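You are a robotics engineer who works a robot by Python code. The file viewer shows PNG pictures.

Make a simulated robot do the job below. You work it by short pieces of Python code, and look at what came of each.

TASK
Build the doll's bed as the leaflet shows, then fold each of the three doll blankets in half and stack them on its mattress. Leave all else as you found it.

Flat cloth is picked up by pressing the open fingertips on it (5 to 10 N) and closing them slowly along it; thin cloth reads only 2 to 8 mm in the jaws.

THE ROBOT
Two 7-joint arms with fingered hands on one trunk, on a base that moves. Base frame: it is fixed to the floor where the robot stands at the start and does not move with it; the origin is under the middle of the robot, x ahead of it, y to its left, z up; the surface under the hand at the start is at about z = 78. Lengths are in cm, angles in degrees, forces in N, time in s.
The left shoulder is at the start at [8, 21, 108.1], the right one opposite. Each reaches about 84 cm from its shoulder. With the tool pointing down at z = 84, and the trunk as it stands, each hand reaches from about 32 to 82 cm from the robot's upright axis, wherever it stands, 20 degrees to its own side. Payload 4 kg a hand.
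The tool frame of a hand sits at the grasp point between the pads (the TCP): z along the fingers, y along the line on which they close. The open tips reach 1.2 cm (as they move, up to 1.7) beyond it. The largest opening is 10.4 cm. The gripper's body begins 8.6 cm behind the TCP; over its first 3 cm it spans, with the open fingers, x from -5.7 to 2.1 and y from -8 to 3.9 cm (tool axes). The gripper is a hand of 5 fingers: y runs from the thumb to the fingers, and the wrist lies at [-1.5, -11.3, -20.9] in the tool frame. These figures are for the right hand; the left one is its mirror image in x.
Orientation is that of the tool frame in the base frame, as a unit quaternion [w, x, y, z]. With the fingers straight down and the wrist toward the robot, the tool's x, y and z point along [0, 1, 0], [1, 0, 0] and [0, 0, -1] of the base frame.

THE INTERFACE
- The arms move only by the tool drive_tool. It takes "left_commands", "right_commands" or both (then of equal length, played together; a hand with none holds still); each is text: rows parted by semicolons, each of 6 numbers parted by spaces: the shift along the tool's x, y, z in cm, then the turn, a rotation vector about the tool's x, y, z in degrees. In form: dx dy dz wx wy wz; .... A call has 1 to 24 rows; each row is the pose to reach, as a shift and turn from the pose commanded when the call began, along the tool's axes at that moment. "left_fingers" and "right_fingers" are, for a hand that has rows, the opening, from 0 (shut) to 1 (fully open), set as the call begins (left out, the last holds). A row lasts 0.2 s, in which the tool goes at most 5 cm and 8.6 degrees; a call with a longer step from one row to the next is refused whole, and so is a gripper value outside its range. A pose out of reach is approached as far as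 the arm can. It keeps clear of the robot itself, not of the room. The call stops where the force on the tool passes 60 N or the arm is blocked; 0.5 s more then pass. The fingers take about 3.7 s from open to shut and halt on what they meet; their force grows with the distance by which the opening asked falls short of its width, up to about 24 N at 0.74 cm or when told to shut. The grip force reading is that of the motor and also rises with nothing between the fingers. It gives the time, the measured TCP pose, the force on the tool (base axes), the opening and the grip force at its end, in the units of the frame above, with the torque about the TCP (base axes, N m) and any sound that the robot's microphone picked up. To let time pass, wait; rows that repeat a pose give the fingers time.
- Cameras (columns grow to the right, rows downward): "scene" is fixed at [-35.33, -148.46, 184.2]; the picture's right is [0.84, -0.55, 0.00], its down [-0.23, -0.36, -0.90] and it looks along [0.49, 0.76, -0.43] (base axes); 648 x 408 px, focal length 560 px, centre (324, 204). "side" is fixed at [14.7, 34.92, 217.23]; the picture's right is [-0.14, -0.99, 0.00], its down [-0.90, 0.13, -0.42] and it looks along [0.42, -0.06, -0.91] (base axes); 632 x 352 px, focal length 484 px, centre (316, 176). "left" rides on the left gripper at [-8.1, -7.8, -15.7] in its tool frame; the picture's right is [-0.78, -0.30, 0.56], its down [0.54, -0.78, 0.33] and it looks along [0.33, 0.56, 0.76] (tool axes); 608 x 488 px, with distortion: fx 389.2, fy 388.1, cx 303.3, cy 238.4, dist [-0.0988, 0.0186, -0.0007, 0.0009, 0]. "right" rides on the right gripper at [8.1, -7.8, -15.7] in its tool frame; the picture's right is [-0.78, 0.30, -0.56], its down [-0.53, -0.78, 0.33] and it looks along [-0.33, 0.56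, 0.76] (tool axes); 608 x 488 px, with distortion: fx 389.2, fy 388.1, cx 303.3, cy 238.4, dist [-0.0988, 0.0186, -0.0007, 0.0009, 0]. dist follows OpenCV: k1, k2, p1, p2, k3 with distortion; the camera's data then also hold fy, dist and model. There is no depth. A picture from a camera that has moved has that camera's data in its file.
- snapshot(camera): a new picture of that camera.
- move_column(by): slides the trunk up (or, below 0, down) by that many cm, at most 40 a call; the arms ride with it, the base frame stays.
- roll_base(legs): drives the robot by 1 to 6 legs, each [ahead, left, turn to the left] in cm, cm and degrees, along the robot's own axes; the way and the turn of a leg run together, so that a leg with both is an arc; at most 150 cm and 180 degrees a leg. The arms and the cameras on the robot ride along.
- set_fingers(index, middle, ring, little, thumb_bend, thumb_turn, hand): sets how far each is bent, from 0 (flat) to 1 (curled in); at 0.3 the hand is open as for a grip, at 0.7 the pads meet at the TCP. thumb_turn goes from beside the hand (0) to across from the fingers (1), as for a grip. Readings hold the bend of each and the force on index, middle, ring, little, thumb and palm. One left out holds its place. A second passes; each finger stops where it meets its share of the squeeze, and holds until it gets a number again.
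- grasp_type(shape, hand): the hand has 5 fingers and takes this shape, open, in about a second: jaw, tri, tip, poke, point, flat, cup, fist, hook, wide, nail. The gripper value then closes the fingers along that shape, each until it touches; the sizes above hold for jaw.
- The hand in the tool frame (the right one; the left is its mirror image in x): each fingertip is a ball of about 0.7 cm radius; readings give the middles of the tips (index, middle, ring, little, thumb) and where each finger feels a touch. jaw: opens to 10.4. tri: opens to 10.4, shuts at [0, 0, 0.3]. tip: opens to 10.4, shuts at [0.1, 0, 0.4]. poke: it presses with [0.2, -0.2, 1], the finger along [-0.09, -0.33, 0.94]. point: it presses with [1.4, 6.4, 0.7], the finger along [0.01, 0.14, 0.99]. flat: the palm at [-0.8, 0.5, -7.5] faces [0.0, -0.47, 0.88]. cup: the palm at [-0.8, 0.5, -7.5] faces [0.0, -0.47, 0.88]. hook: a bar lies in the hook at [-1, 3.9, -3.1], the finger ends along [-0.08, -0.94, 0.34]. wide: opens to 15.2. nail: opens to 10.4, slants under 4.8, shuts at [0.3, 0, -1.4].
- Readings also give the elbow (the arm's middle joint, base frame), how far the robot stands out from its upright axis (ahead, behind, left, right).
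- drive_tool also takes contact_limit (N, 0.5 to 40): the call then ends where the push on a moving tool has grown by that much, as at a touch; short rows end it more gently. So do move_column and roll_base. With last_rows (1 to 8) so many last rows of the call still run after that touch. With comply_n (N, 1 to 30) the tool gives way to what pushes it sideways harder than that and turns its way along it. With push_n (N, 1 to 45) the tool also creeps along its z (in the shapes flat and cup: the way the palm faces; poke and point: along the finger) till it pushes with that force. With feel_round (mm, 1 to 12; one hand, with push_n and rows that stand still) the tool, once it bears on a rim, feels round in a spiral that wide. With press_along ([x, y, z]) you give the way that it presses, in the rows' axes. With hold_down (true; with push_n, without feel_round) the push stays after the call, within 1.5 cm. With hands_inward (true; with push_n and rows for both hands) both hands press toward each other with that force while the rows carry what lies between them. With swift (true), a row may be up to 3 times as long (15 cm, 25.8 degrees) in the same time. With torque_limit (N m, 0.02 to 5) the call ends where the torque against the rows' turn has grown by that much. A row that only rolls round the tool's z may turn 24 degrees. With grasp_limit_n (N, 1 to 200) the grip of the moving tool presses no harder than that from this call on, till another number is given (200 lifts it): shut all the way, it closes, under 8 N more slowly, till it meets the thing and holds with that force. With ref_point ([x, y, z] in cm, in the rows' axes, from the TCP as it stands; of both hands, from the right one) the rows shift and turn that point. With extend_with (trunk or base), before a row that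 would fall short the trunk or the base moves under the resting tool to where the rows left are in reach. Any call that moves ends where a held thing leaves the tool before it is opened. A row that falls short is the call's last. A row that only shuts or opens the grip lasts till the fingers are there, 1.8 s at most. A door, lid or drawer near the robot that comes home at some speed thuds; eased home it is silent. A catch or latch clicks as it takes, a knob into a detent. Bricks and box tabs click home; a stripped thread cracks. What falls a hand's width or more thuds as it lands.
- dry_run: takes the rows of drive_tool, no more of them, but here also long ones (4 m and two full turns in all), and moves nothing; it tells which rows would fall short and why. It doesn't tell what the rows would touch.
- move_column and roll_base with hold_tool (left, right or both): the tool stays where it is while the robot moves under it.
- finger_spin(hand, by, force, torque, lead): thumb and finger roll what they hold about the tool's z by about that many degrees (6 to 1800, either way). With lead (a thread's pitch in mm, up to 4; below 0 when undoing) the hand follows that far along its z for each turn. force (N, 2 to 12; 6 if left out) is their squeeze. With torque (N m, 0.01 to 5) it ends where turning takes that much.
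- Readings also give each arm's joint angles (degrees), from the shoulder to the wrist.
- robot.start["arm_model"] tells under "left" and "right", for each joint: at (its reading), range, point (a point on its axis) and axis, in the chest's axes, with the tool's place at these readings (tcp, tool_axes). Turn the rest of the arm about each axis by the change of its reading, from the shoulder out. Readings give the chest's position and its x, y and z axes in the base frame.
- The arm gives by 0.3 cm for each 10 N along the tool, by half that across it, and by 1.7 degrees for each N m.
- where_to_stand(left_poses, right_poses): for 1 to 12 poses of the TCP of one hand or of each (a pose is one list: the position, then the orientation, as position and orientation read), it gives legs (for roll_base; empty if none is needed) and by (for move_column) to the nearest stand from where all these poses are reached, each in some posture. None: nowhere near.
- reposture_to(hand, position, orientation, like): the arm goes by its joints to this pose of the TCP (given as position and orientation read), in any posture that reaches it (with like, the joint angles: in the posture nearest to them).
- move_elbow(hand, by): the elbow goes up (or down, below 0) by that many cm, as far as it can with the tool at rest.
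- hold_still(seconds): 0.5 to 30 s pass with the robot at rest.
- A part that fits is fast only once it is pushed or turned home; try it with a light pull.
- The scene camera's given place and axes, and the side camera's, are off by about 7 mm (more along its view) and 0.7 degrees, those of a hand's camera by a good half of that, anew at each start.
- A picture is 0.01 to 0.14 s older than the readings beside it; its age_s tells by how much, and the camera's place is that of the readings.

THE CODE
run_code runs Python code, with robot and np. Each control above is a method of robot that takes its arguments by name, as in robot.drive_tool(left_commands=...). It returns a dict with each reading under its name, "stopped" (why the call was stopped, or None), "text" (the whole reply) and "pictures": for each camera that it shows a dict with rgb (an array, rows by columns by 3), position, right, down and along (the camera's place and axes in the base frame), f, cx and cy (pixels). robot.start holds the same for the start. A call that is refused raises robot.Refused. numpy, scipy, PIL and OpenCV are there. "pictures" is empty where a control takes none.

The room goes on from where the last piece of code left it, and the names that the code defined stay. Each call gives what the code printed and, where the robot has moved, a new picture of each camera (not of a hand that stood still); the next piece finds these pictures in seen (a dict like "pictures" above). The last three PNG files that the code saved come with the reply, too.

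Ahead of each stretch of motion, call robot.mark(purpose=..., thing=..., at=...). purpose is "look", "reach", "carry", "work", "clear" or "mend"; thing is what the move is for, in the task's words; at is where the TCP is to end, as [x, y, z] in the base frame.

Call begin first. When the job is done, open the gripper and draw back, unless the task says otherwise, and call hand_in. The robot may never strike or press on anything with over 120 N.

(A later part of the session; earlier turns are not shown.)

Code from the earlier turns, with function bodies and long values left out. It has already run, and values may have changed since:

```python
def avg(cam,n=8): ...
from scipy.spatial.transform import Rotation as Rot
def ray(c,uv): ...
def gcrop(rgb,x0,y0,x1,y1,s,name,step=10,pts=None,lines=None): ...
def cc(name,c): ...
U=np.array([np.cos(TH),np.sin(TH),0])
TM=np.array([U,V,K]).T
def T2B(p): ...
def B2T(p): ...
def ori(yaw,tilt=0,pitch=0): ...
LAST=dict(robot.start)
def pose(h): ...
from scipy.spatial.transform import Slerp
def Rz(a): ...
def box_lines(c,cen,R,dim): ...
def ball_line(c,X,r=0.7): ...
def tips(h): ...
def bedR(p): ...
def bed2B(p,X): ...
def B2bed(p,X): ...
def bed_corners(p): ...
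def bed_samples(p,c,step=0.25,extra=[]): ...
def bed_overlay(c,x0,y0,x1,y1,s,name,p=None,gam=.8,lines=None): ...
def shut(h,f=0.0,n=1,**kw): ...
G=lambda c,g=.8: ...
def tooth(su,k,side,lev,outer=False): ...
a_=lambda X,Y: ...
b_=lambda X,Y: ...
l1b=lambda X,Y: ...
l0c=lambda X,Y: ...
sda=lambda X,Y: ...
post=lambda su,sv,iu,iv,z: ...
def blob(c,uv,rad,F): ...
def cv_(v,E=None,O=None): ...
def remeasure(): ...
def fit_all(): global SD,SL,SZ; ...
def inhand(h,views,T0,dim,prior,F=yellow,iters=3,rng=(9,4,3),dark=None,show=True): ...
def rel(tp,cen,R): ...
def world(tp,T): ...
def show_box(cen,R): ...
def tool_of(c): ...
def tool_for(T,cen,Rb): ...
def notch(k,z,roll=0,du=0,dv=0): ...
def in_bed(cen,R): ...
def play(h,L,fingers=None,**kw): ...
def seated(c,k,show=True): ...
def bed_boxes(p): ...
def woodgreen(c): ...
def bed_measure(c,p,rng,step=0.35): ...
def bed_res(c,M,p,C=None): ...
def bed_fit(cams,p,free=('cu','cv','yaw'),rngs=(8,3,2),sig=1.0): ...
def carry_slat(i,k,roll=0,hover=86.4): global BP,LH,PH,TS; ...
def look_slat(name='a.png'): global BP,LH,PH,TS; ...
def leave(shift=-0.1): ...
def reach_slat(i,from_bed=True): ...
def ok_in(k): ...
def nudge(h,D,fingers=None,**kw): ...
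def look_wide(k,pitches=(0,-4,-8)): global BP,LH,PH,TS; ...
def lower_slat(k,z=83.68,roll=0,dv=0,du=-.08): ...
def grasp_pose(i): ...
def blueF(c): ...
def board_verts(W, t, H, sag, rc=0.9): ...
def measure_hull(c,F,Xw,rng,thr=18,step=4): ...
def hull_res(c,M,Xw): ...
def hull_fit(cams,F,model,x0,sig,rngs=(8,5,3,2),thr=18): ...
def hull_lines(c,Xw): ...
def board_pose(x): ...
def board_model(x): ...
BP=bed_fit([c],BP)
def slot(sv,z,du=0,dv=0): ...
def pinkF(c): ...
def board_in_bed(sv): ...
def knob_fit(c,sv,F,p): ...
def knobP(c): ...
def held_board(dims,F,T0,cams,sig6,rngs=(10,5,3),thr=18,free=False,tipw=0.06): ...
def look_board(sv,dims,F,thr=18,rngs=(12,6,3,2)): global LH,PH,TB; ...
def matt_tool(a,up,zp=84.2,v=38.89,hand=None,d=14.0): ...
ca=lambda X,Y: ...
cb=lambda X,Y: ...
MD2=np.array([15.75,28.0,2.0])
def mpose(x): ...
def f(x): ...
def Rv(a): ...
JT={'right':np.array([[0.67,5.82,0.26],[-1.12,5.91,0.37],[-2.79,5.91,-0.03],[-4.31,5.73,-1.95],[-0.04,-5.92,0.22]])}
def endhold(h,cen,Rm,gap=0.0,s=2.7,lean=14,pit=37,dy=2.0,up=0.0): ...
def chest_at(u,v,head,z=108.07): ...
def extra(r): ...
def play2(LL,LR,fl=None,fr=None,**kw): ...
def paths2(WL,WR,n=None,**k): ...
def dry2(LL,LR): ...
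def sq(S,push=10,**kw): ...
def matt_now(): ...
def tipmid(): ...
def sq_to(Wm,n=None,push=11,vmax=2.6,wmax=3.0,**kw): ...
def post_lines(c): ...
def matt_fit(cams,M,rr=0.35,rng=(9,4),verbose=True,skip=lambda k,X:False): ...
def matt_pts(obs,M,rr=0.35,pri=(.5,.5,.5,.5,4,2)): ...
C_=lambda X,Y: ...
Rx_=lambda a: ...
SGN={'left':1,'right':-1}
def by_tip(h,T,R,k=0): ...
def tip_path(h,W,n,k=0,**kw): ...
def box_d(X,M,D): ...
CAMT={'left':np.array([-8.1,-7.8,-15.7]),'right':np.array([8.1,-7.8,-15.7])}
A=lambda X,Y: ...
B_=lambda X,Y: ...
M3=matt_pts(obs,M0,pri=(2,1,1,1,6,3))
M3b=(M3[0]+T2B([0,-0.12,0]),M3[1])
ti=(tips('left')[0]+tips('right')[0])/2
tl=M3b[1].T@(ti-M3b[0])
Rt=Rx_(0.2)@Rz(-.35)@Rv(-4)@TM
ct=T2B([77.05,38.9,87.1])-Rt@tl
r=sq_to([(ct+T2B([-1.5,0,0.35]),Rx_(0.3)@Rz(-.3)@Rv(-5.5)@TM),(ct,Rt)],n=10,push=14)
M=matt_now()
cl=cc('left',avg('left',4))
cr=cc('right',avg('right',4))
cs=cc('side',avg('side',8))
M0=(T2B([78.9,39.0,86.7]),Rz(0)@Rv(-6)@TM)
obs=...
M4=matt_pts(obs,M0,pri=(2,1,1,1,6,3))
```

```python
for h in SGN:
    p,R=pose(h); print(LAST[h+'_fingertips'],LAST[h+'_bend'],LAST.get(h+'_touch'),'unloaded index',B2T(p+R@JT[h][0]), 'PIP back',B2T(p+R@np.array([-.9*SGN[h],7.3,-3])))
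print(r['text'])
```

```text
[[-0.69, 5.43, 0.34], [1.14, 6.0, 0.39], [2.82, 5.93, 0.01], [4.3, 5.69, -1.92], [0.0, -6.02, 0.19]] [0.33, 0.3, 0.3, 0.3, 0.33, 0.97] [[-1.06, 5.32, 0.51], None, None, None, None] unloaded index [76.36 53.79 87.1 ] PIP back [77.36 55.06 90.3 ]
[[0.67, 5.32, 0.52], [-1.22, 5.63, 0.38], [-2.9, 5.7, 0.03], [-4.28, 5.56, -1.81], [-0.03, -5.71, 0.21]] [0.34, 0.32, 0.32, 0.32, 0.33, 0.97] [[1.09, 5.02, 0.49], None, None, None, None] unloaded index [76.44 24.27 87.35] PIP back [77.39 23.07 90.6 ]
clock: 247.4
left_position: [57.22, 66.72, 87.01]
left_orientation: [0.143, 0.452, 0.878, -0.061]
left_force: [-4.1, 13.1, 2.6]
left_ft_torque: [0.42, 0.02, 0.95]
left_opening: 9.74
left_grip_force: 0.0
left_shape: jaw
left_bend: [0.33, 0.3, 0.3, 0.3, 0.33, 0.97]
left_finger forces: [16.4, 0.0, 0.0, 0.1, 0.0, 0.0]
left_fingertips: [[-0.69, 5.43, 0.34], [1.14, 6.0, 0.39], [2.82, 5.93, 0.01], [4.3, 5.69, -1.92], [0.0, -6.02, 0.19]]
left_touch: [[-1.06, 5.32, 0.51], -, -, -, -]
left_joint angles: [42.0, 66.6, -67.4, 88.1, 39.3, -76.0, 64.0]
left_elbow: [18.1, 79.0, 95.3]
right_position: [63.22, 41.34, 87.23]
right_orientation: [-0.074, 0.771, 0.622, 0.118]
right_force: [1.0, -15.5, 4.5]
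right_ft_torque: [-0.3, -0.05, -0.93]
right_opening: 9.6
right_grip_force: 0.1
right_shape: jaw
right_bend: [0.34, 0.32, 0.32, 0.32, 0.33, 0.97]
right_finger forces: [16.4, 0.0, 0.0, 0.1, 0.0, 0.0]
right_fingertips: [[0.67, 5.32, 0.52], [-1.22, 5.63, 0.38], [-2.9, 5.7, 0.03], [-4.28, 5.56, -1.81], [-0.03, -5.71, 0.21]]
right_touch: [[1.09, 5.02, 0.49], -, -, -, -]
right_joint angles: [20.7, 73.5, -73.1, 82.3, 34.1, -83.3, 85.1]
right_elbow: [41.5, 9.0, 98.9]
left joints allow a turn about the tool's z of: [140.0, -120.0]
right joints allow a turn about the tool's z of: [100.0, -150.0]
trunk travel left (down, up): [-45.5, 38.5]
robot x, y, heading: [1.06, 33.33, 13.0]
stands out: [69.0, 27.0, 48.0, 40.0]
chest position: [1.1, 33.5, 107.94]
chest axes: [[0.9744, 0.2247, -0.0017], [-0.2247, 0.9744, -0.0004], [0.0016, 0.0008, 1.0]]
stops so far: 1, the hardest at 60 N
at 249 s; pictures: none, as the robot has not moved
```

```python
LS={}
for h,sg in SGN.items():
    p0,R0=pose(h); du=0.45 if h=='left' else 0.75; out=3.0 if h=='left' else 4.0
    D=[(du*.4,-.05,-.15),(du*.85,-.12,-.35),(du,-.15,-.45)]+[(du,-.15+sg*out*f,-.45) for f in (.08,.2,.36,.56,.76,.92,1.0)]
    LS[h]=[(p0+T2B(d),R0) for d in D]
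robot.mark(purpose='clear',thing='mattress',at=[float(x) for x in LS['right'][-1][0]])
r=play2(LS['left'],LS['right'],fl=1.0,fr=1.0)
for h in SGN: print([B2T(t) for t in tips(h)[:3]])
print(B2T(r['left_elbow']))
cl=cc('left',avg('left',4)); cr=cc('right',avg('right',4)); cs=cc('side',avg('side',8))
Mrest=(T2B([79.8,38.95,86.18]),Rz(.5)@Rv(7.5)@TM)
gcrop(cl['rgb'],150,0,608,330,2.5,'a.png',20,lines=box_lines(cl,*Mrest,MD2))
gcrop(cr['rgb'],0,0,458,330,2.5,'b.png',20,lines=box_lines(cr,*Mrest,MD2))
bed_overlay(cs,130,120,310,280,6,'c.png',lines=box_lines(cs,*Mrest,MD2))
```

```text
left T [71.23 54.04 86.35] y [0.937, 0.35, 0.016] z [0.123, -0.287, -0.95] F [-1.3 -2.5  0.1] open 10.41 grip 0.1 ff [0.0, 0.0, 0.0, 0.1, 0.0, 0.0] q [44.5, 65.6, -66.7, 86.1, 42.1, -72.9, 57.7] stopped None t 251.8
right T [71.8  22.9  86.41] y [0.921, -0.388, 0.018] z [0.121, 0.245, -0.962] F [-0.1  1.9  1.5] open 9.83 grip 0.1 ff [0.0, 0.0, 0.1, 0.1, 0.0, 0.0] q [26.2, 72.4, -73.0, 82.1, 36.9, -78.6, 78.3] stopped None t 251.8
    ['stops so far: 1, the hardest at 60 N']
[array([76.93, 55.44, 86.31]), array([76.53, 57.05, 85.72]), array([75.86, 58.63, 85.55])]
[array([77.35, 21.35, 86.44]), array([76.87, 19.8 , 85.84]), array([76.4 , 18.15, 85.73])]
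[34.26 73.59 94.9 ]
at 252 s; pictures: scene, right, left, side, a.png, b.png, c.png
```

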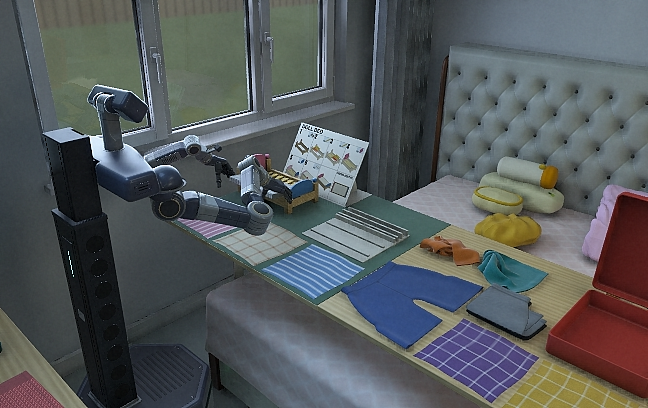

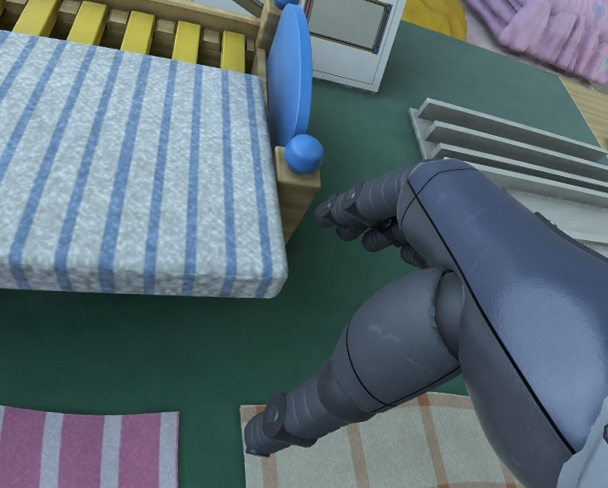

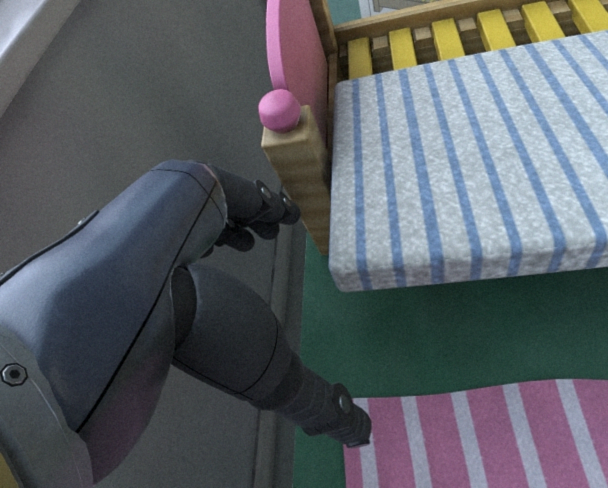

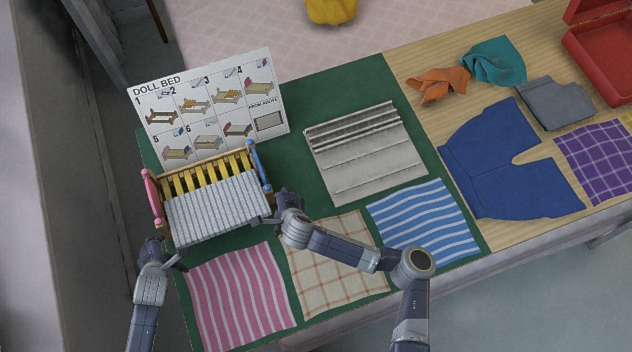

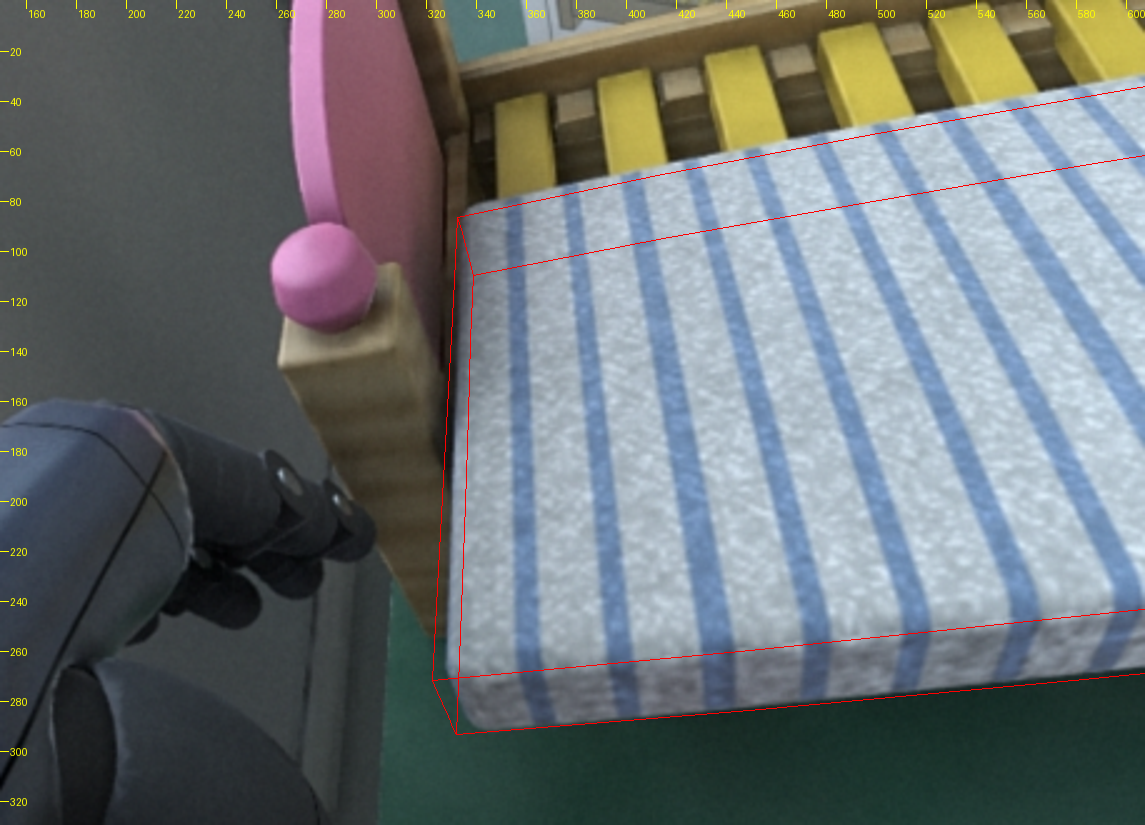

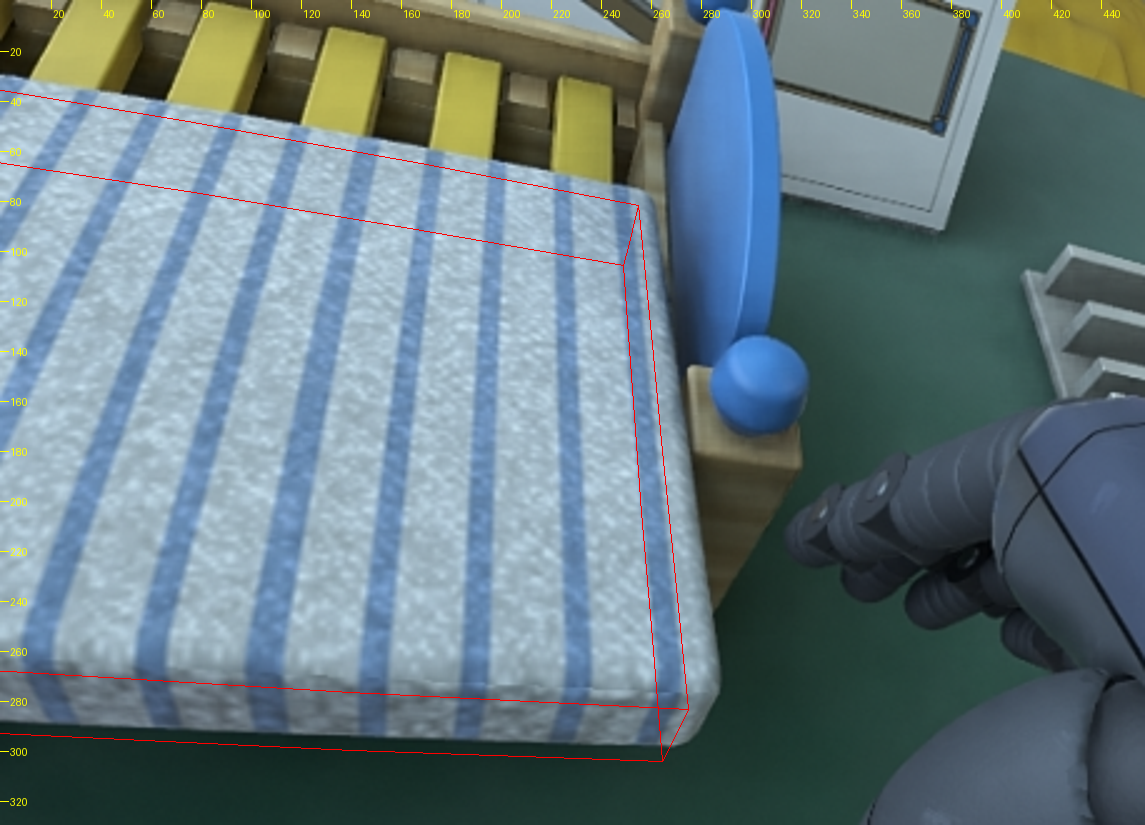

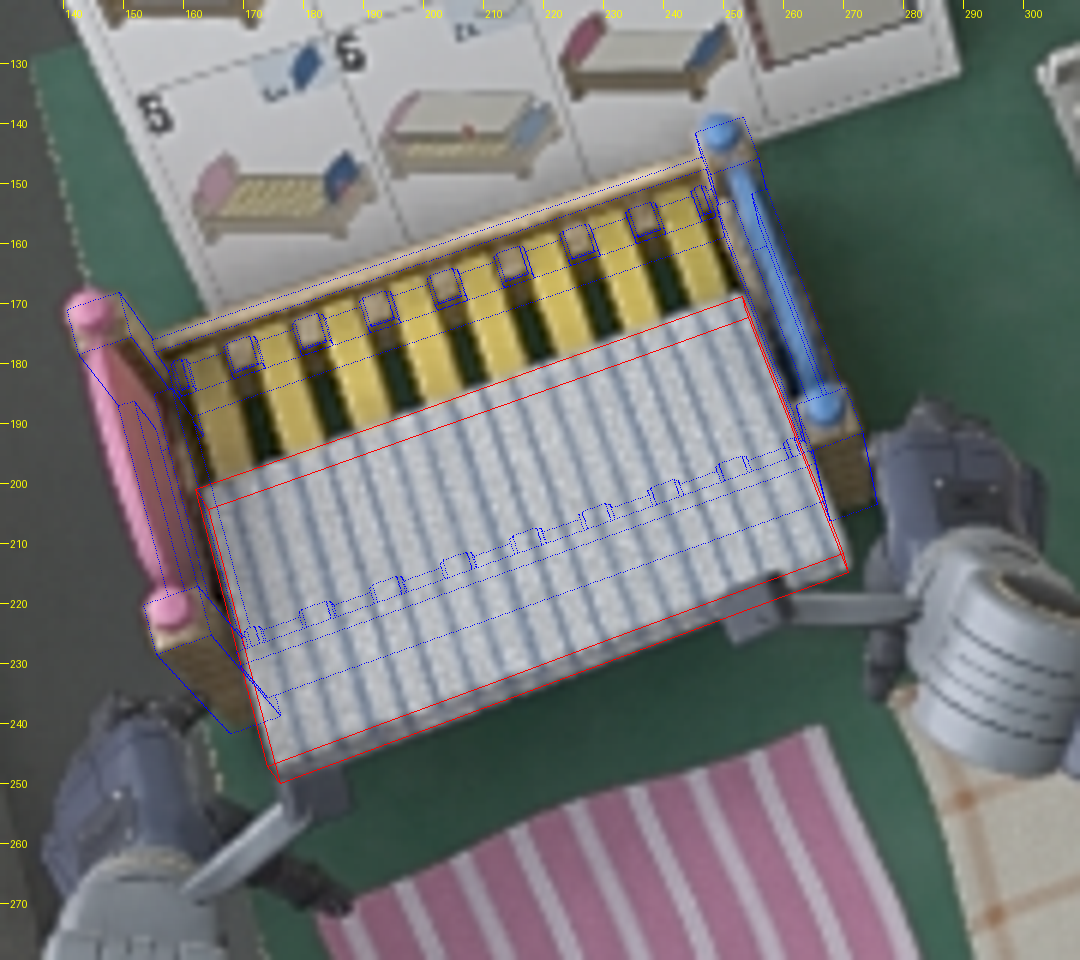

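```python
BP2=bed_fit([cs],BP); 
c_=cc('scene',avg('scene',8))
gcrop(G(cs,.7) if False else (255*(cs['rgb']/255.)**.7).astype(np.uint8),0,0,200,352,3,'a.png',20)
gcrop((255*(c_['rgb']/255.)**.6).astype(np.uint8),20,70,380,230,3.5,'b.png',20)
gcrop((255*(cl['rgb']/255.)**.7).astype(np.uint8),0,0,200,200,4,'c.png',20)
```

```text
{'cu': 87.94, 'cv': 38.84, 'yaw': 0.17} [(32, 0.09)]
at 252 s; pictures: a.png, b.png, c.png
```

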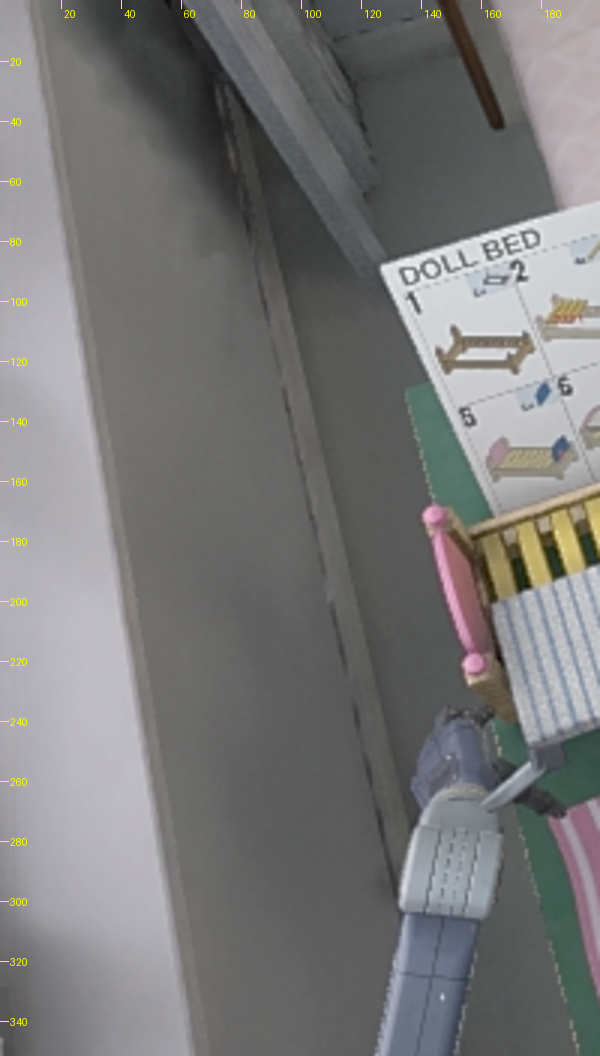

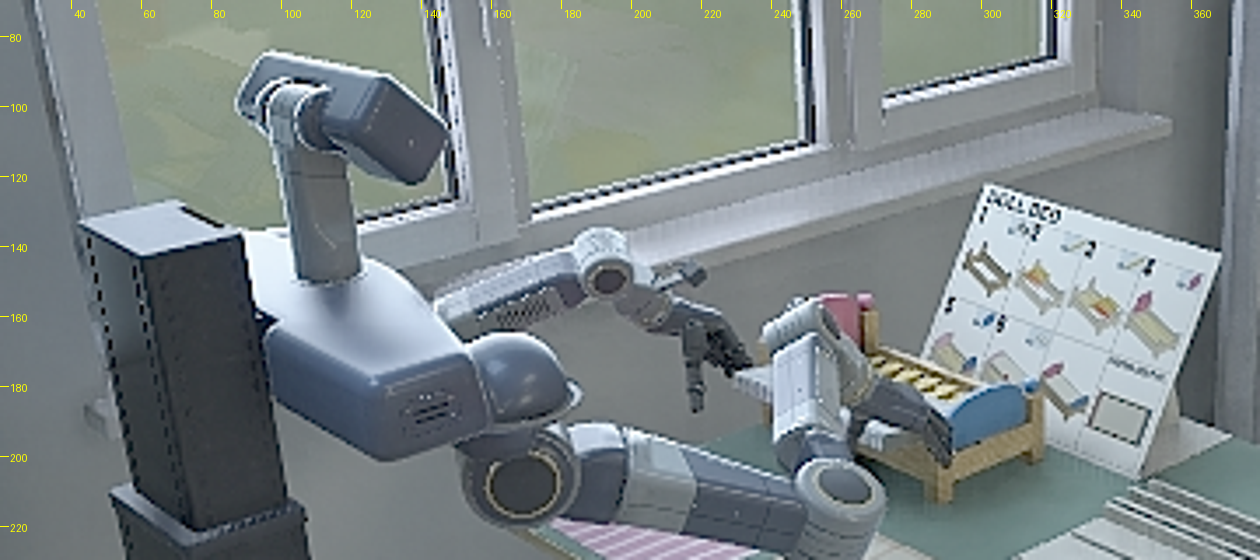

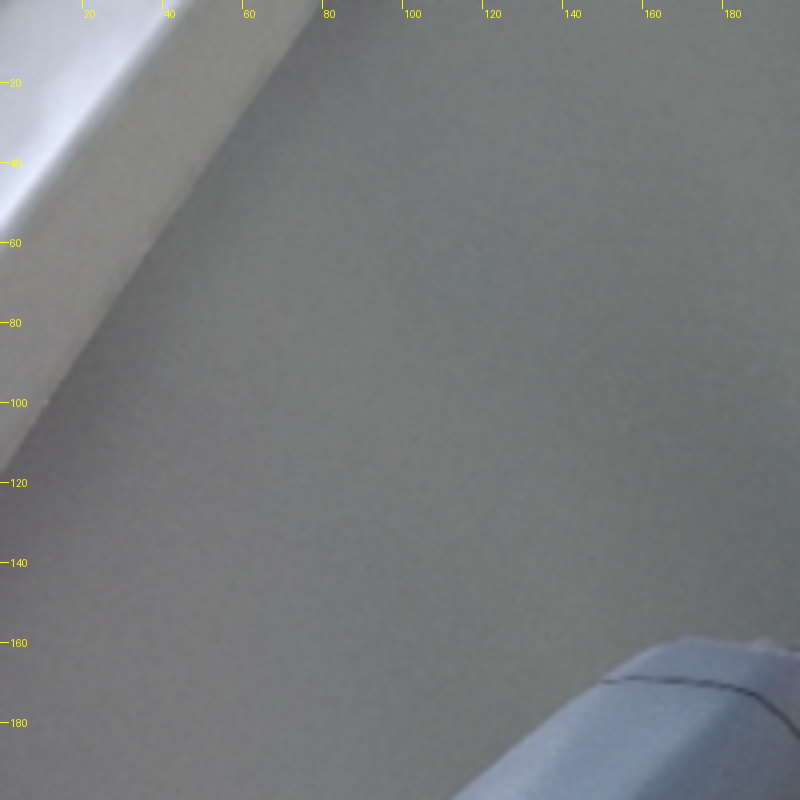

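```python
def plane(c,a,b):
    ra=np.array(ray(c,np.array(a,float))).reshape(-1)[-3:]; rb=np.array(ray(c,np.array(b,float))).reshape(-1)[-3:]; n=np.cross(ra,rb); n/=np.linalg.norm(n); return n,n@c['position']
Ps=[plane(cs,(9,0),(63.5,351)),plane(c_,(354,105.5),(212,145)),plane(cl,(46,0),(0,58))]
for uu in (20,35,60,100):
    out=[]
    for i,j in((0,1),(0,2)):
        out.append(B2T(np.linalg.solve([Ps[i][0],Ps[j][0],U],[Ps[i][1],Ps[j][1],uu])))
    print(uu,out)
```

```text
20 [array([20.  , 83.77, 92.86]), array([20.  , 83.5 , 93.49])]
35 [array([35.  , 83.73, 92.74]), array([35.  , 83.46, 93.37])]
60 [array([60.  , 83.64, 92.55]), array([60.  , 83.38, 93.18])]
100 [array([100.  ,  83.52,  92.25]), array([100.  ,  83.25,  92.87])]
at 252 s; pictures: none, as the robot has not moved
```

```python
JT={h:np.array(LAST[h+'_fingertips']) for h in SGN}; print(JT)
RP={h:Rz(.2)@ori(0,-15*SGN[h],-15) for h in SGN}
Mrest=(T2B([80.0,38.75,86.18]),Rz(.5)@Rv(7.5)@TM)
LS={}
for h,sg in SGN.items():
    p0,R0=pose(h); sl=Slerp([0,1],Rot.from_matrix([R0,RP[h]])); t0=B2T(p0+R0@JT[h][1])
    W=[([71.2,38.85+sg*17.6,86.3],sl(.25).as_matrix()),([68.8,38.85+sg*14,86.8],sl(.6).as_matrix()),([69.6,38.85+sg*8.4,87.0],RP[h]),([71.0,38.85+sg*8.3,87.0],RP[h])]
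    L=tip_path(h,W,12,k=1,vmax=3.0)
    L+=[by_tip(h,[uu,38.85+sg*8.3,87.0-(uu-71.4)*.09],RP[h],1) for uu in (71.5,72.2,73.0,73.9,74.8,75.6,76.2,76.5)]
    LS[h]=L
    print([round(float(box_d(p+JT[h]@R.T,Mrest,MD2).min()),1) for p,R in L[:14]], [B2T(t) for t in L[-1][0]+JT[h]@L[-1][1].T])
print([round(float(np.linalg.norm(a[0]+a[1]@CAMT['left']-b[0]-b[1]@CAMT['right'])),1) for a,b in zip(LS['left'],LS['right'])])
r=dry2(LS['left'],LS['right'])
```

```text
{'left': array([[-0.61,  5.83,  0.34],
       [ 1.14,  6.  ,  0.39],
       [ 2.82,  5.93,  0.01],
       [ 4.3 ,  5.69, -1.92],
       [-0.01, -5.89,  0.17]]), 'right': array([[ 0.68,  5.72,  0.27],
       [-1.04,  5.87,  0.4 ],
       [-2.71,  6.07,  0.05],
       [-4.31,  5.45, -1.83],
       [-0.03, -6.06,  0.12]])}
[2.6, 2.5, 2.3, 2.0, 1.8, 2.7, 3.1, 2.9, 2.7, 2.3, 1.5, 1.1, 0.6, 0.0] [array([76.21, 45.47, 86.98]), array([76.5 , 47.15, 86.54]), array([76.44, 48.87, 86.46]), array([75.82, 50.8 , 87.83]), array([64.89, 46.06, 83.96])]
[3.2, 2.8, 2.4, 1.9, 1.8, 2.7, 3.3, 3.0, 2.7, 2.3, 1.4, 1.0, 0.5, 0.0] [array([76.2 , 32.18, 87.05]), array([76.5 , 30.55, 86.54]), array([76.72, 28.85, 86.5 ]), array([75.77, 26.81, 87.7 ]), array([64.84, 31.41, 83.97])]
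[19.3, 19.1, 19.0, 18.7, 17.2, 15.5, 13.7, 11.5, 9.3, 7.8, 7.2, 7.2, 7.2, 7.2, 7.2, 7.2, 7.2, 7.2, 7.2, 7.2]
every row is in reach
left fingertips at the last pose, as now bent (base frame): [[64.2, 61.4, 87.0], [64.0, 63.0, 86.5], [63.6, 64.7, 86.4], [62.6, 66.5, 87.7], [53.0, 59.4, 83.9]]
right fingertips at the last pose, as now bent (base frame): [[67.0, 48.4, 87.1], [67.7, 46.9, 86.6], [68.2, 45.2, 86.6], [67.7, 43.1, 87.7], [56.1, 45.2, 84.0]]
at 252 s; pictures: scene, side
```

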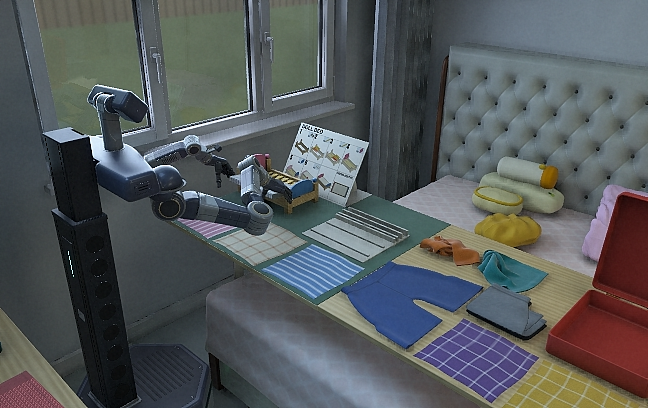

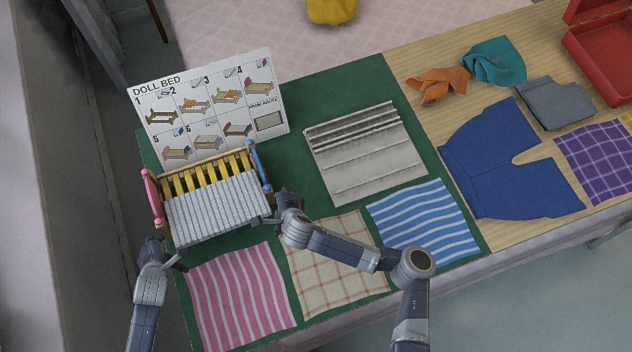

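```python
robot.mark(purpose='reach',thing='mattress',at=[float(x) for x in LS['right'][11][0]])
r=play2(LS['left'][:12],LS['right'][:12])
err=max(np.linalg.norm(pose(h)[0]-LS[h][11][0]) for h in SGN); print('err',err)
for h in SGN: print([B2T(t) for t in tips(h)[:3]])
if err<0.6 and r['stopped'] is None:
    robot.mark(purpose='work',thing='mattress',at=[float(x) for x in LS['right'][-1][0]])
    off={h:B2T(tips(h)[:3].max(0)*0+tips(h)[np.argmax(tips(h)[:3]@U)])[0] for h in SGN}; print(off)
    L2={h:[(pose(h)[0]+T2B([uu-off[h],0,-(uu-71.4)*.09]),pose(h)[1]) for uu in (71.5,72.2,73.0,73.9,74.8,75.6,76.2,76.5)] for h in SGN}
    r=play2(L2['left'],L2['right'])
    for h in SGN: print([B2T(t) for t in tips(h)[:3]])
cl=cc('left',avg('left',4)); cr=cc('right',avg('right',4)); cs=cc('side',avg('side',8))
Mn=(T2B([85.0,38.8,85.65]),Rz(.2)@Rv(4.6)@TM)
gcrop(cl['rgb'],100,0,608,300,2.2,'a.png',20,lines=box_lines(cl,*Mn,MD2))
gcrop(cr['rgb'],0,0,508,300,2.2,'b.png',20,lines=box_lines(cr,*Mn,MD2))
bed_overlay(cs,130,120,310,280,6,'c.png',p={**BP,'cu':87.75,'cv':38.93,'yaw':0.2},lines=box_lines(cs,*Mn,MD2))
```

```text
left T [65.02 46.08 86.03] y [0.968, 0.009, 0.251] z [0.245, -0.258, -0.935] F [-0.  -1.9  1.5] open 10.41 grip 0.0 ff [0.0, 0.0, 0.1, 0.0, 0.0, 0.1] q [51.0, 57.2, -76.6, 106.3, 32.3, -63.6, 51.6] stopped None t 255.1
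right T [65.11 31.44 86.09] y [0.966, -0.003, 0.259] z [0.25, 0.262, -0.932] F [0.8 1.3 1.1] open 9.83 grip 0.0 ff [0.0, 0.0, 0.1, 0.1, 0.0, 0.0] q [28.5, 67.1, -82.7, 100.4, 24.0, -68.5, 76.4] stopped None t 255.1
    ['stops so far: 1, the hardest at 60 N']
err 0.08274476159174013
[array([70.71, 45.46, 87.33]), array([70.84, 47.11, 86.79]), array([70.92, 48.86, 86.8 ])]
[array([70.66, 32.15, 87.49]), array([70.95, 30.52, 86.97]), array([71.16, 28.82, 86.93])]
{'left': np.float64(70.92116336437047), 'right': np.float64(71.16363314273364)}
left T [70.64 46.   85.59] y [0.967, 0.009, 0.253] z [0.247, -0.257, -0.934] F [ 0.1 -2.6  0.2] open 10.41 grip 0.0 ff [0.0, 0.2, 0.1, 0.0, 0.0, 0.1] q [43.8, 60.9, -73.7, 93.0, 35.4, -57.8, 48.7] stopped None t 257.1
right T [70.47 31.46 85.66] y [0.966, -0.001, 0.258] z [0.249, 0.264, -0.932] F [-1.8  2.6  0.8] open 9.83 grip 0.1 ff [0.0, 0.1, 0.0, 0.1, 0.0, 0.0] q [24.8, 69.1, -80.7, 88.1, 27.5, -61.0, 71.6] stopped None t 257.1
    ['stops so far: 1, the hardest at 60 N']
[array([76.33, 45.38, 86.9 ]), array([76.45, 47.03, 86.36]), array([76.53, 48.78, 86.37])]
[array([76.02, 32.18, 87.06]), array([76.31, 30.55, 86.53]), array([76.53, 28.85, 86.49])]
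at 257 s; pictures: scene, right, left, side, a.png, b.png, c.png
```

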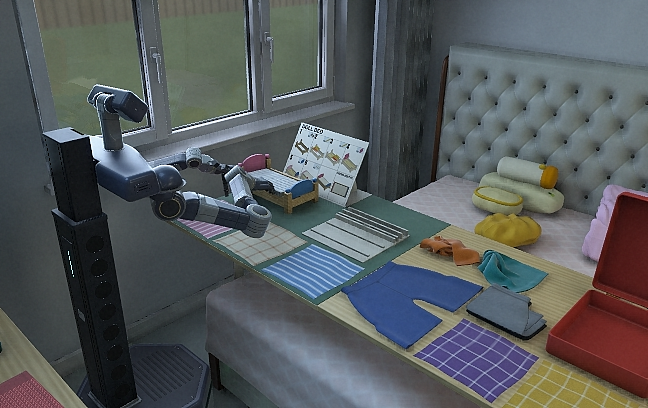

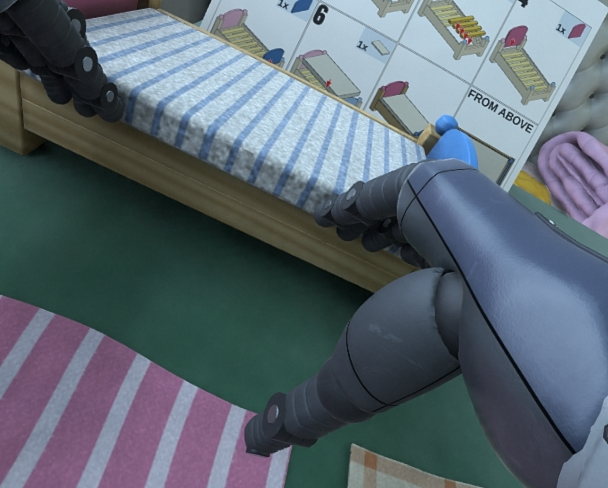

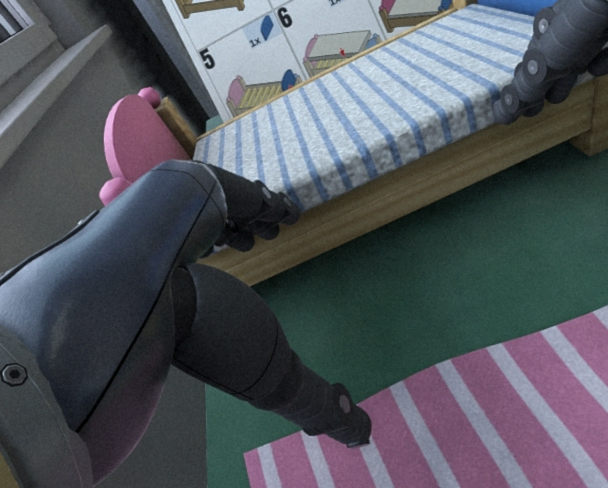

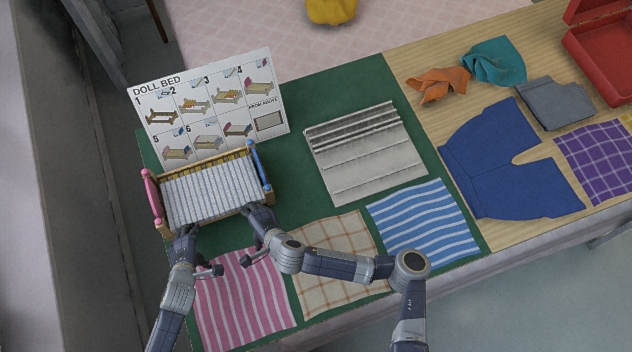

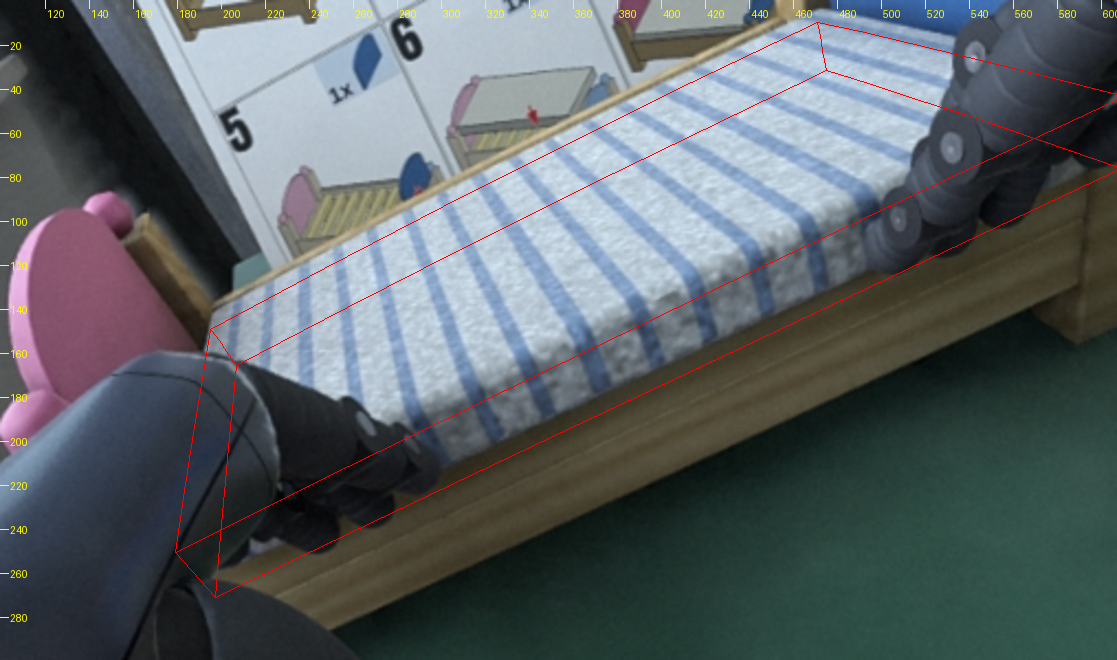

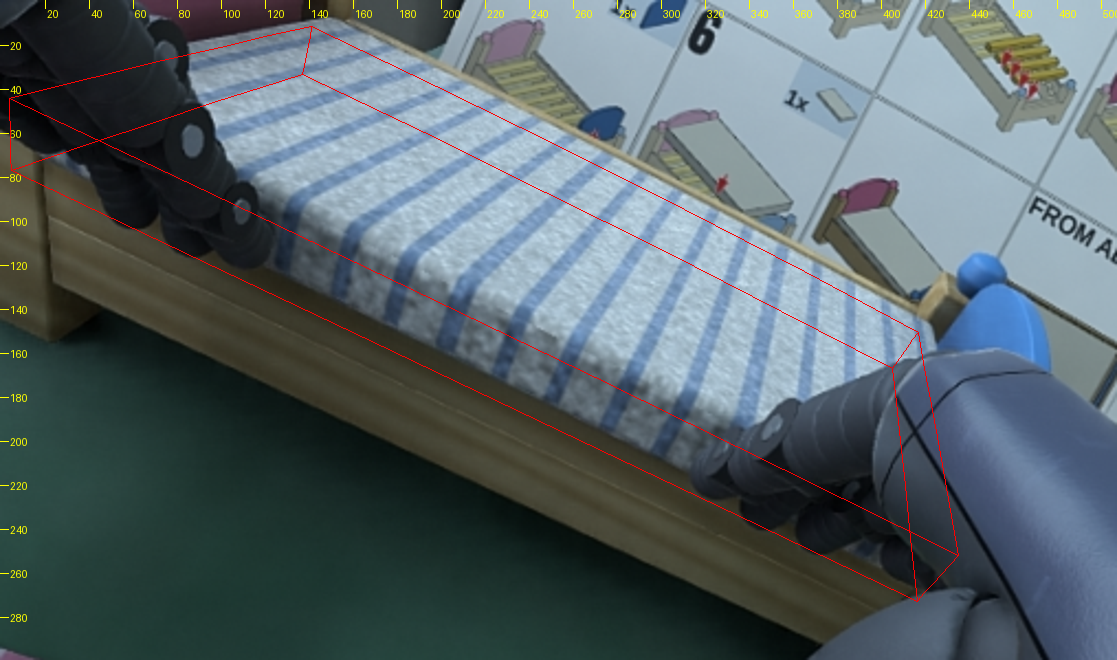

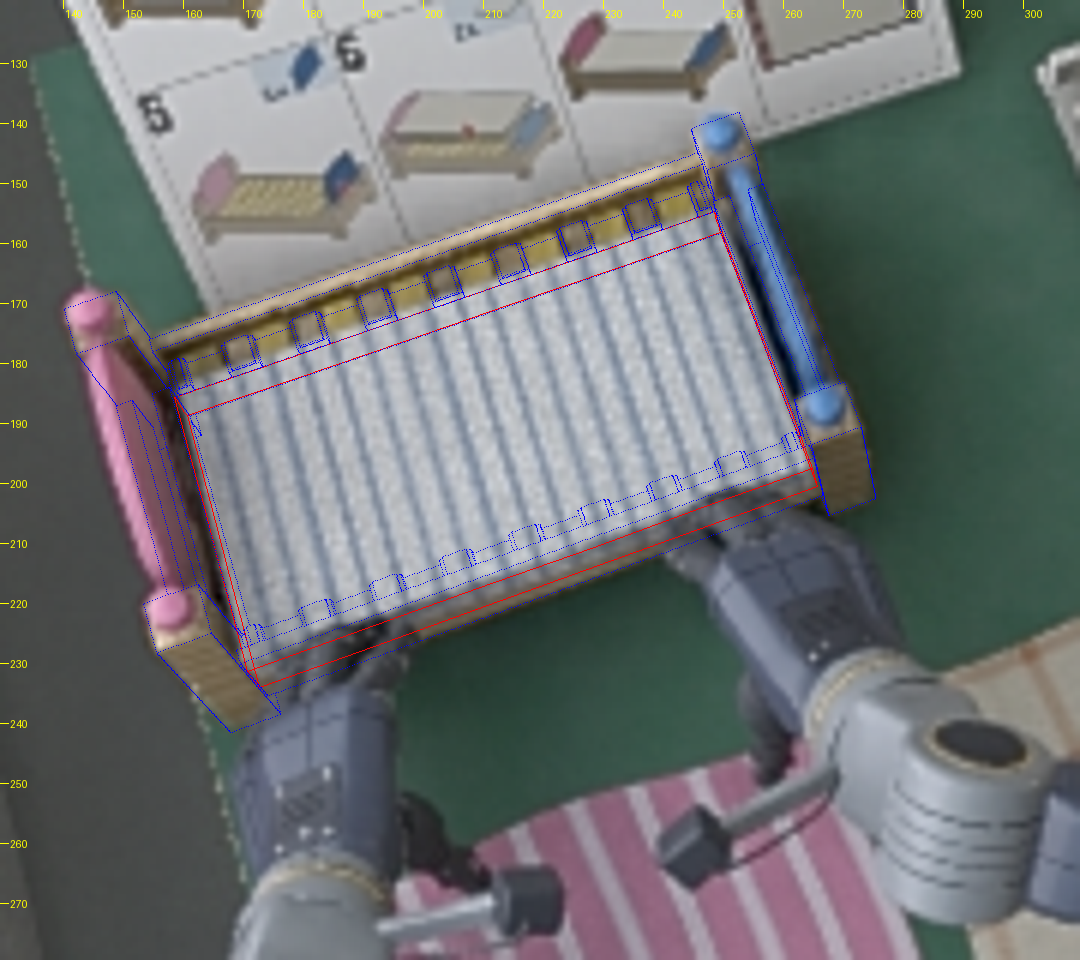

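```python
L2={h:[(pose(h)[0]+T2B([(2.2 if h=='left' else 2.33)*f,0,0]),pose(h)[1]) for f in (.15,.4,.65,.85,.96,1.0)] for h in SGN}
robot.mark(purpose='work',thing='mattress',at=[float(x) for x in L2['right'][-1][0]])
r=play2(L2['left'],L2['right'])
for h in SGN: print([B2T(t) for t in tips(h)[:3]])
cl=cc('left',avg('left',4)); cr=cc('right',avg('right',4)); cs=cc('side',avg('side',8))
BP={**BP,'cu':87.75,'cv':38.93,'yaw':0.2}
Mn=(T2B([87.75,38.93,85.15]),Rz(.2)@TM)
gcrop(cl['rgb'],100,0,608,300,2.2,'a.png',20,lines=box_lines(cl,*Mn,MD2))
gcrop(cr['rgb'],0,0,508,300,2.2,'b.png',20,lines=box_lines(cr,*Mn,MD2))
bed_overlay(cs,130,120,310,280,6,'c.png',lines=box_lines(cs,*Mn,MD2))
```

```text
left T [72.79 46.   85.63] y [0.968, 0.009, 0.251] z [0.245, -0.258, -0.935] F [-0.3 -0.9 -0.4] open 10.41 grip 0.0 ff [0.0, 0.1, 0.1, 0.0, 0.0, 0.0] q [40.8, 62.4, -72.2, 87.6, 37.1, -55.8, 46.8] stopped None t 258.8
right T [72.71 31.53 85.71] y [0.965, -0.001, 0.262] z [0.253, 0.265, -0.931] F [-3.4  1.2  0. ] open 10.24 grip 0.1 ff [0.0, 1.3, 1.2, 0.1, 0.1, 0.0] q [22.8, 70.6, -80.2, 82.5, 29.6, -57.8, 69.8] stopped None t 258.8
    ['stops so far: 1, the hardest at 60 N']
[array([78.48, 45.37, 86.93]), array([78.61, 47.03, 86.39]), array([78.69, 48.77, 86.4 ])]
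[array([78.26, 32.25, 87.13]), array([78.52, 30.56, 86.61]), array([78.49, 28.94, 86.58])]
at 259 s; pictures: scene, right, left, side, a.png, b.png, c.png
```

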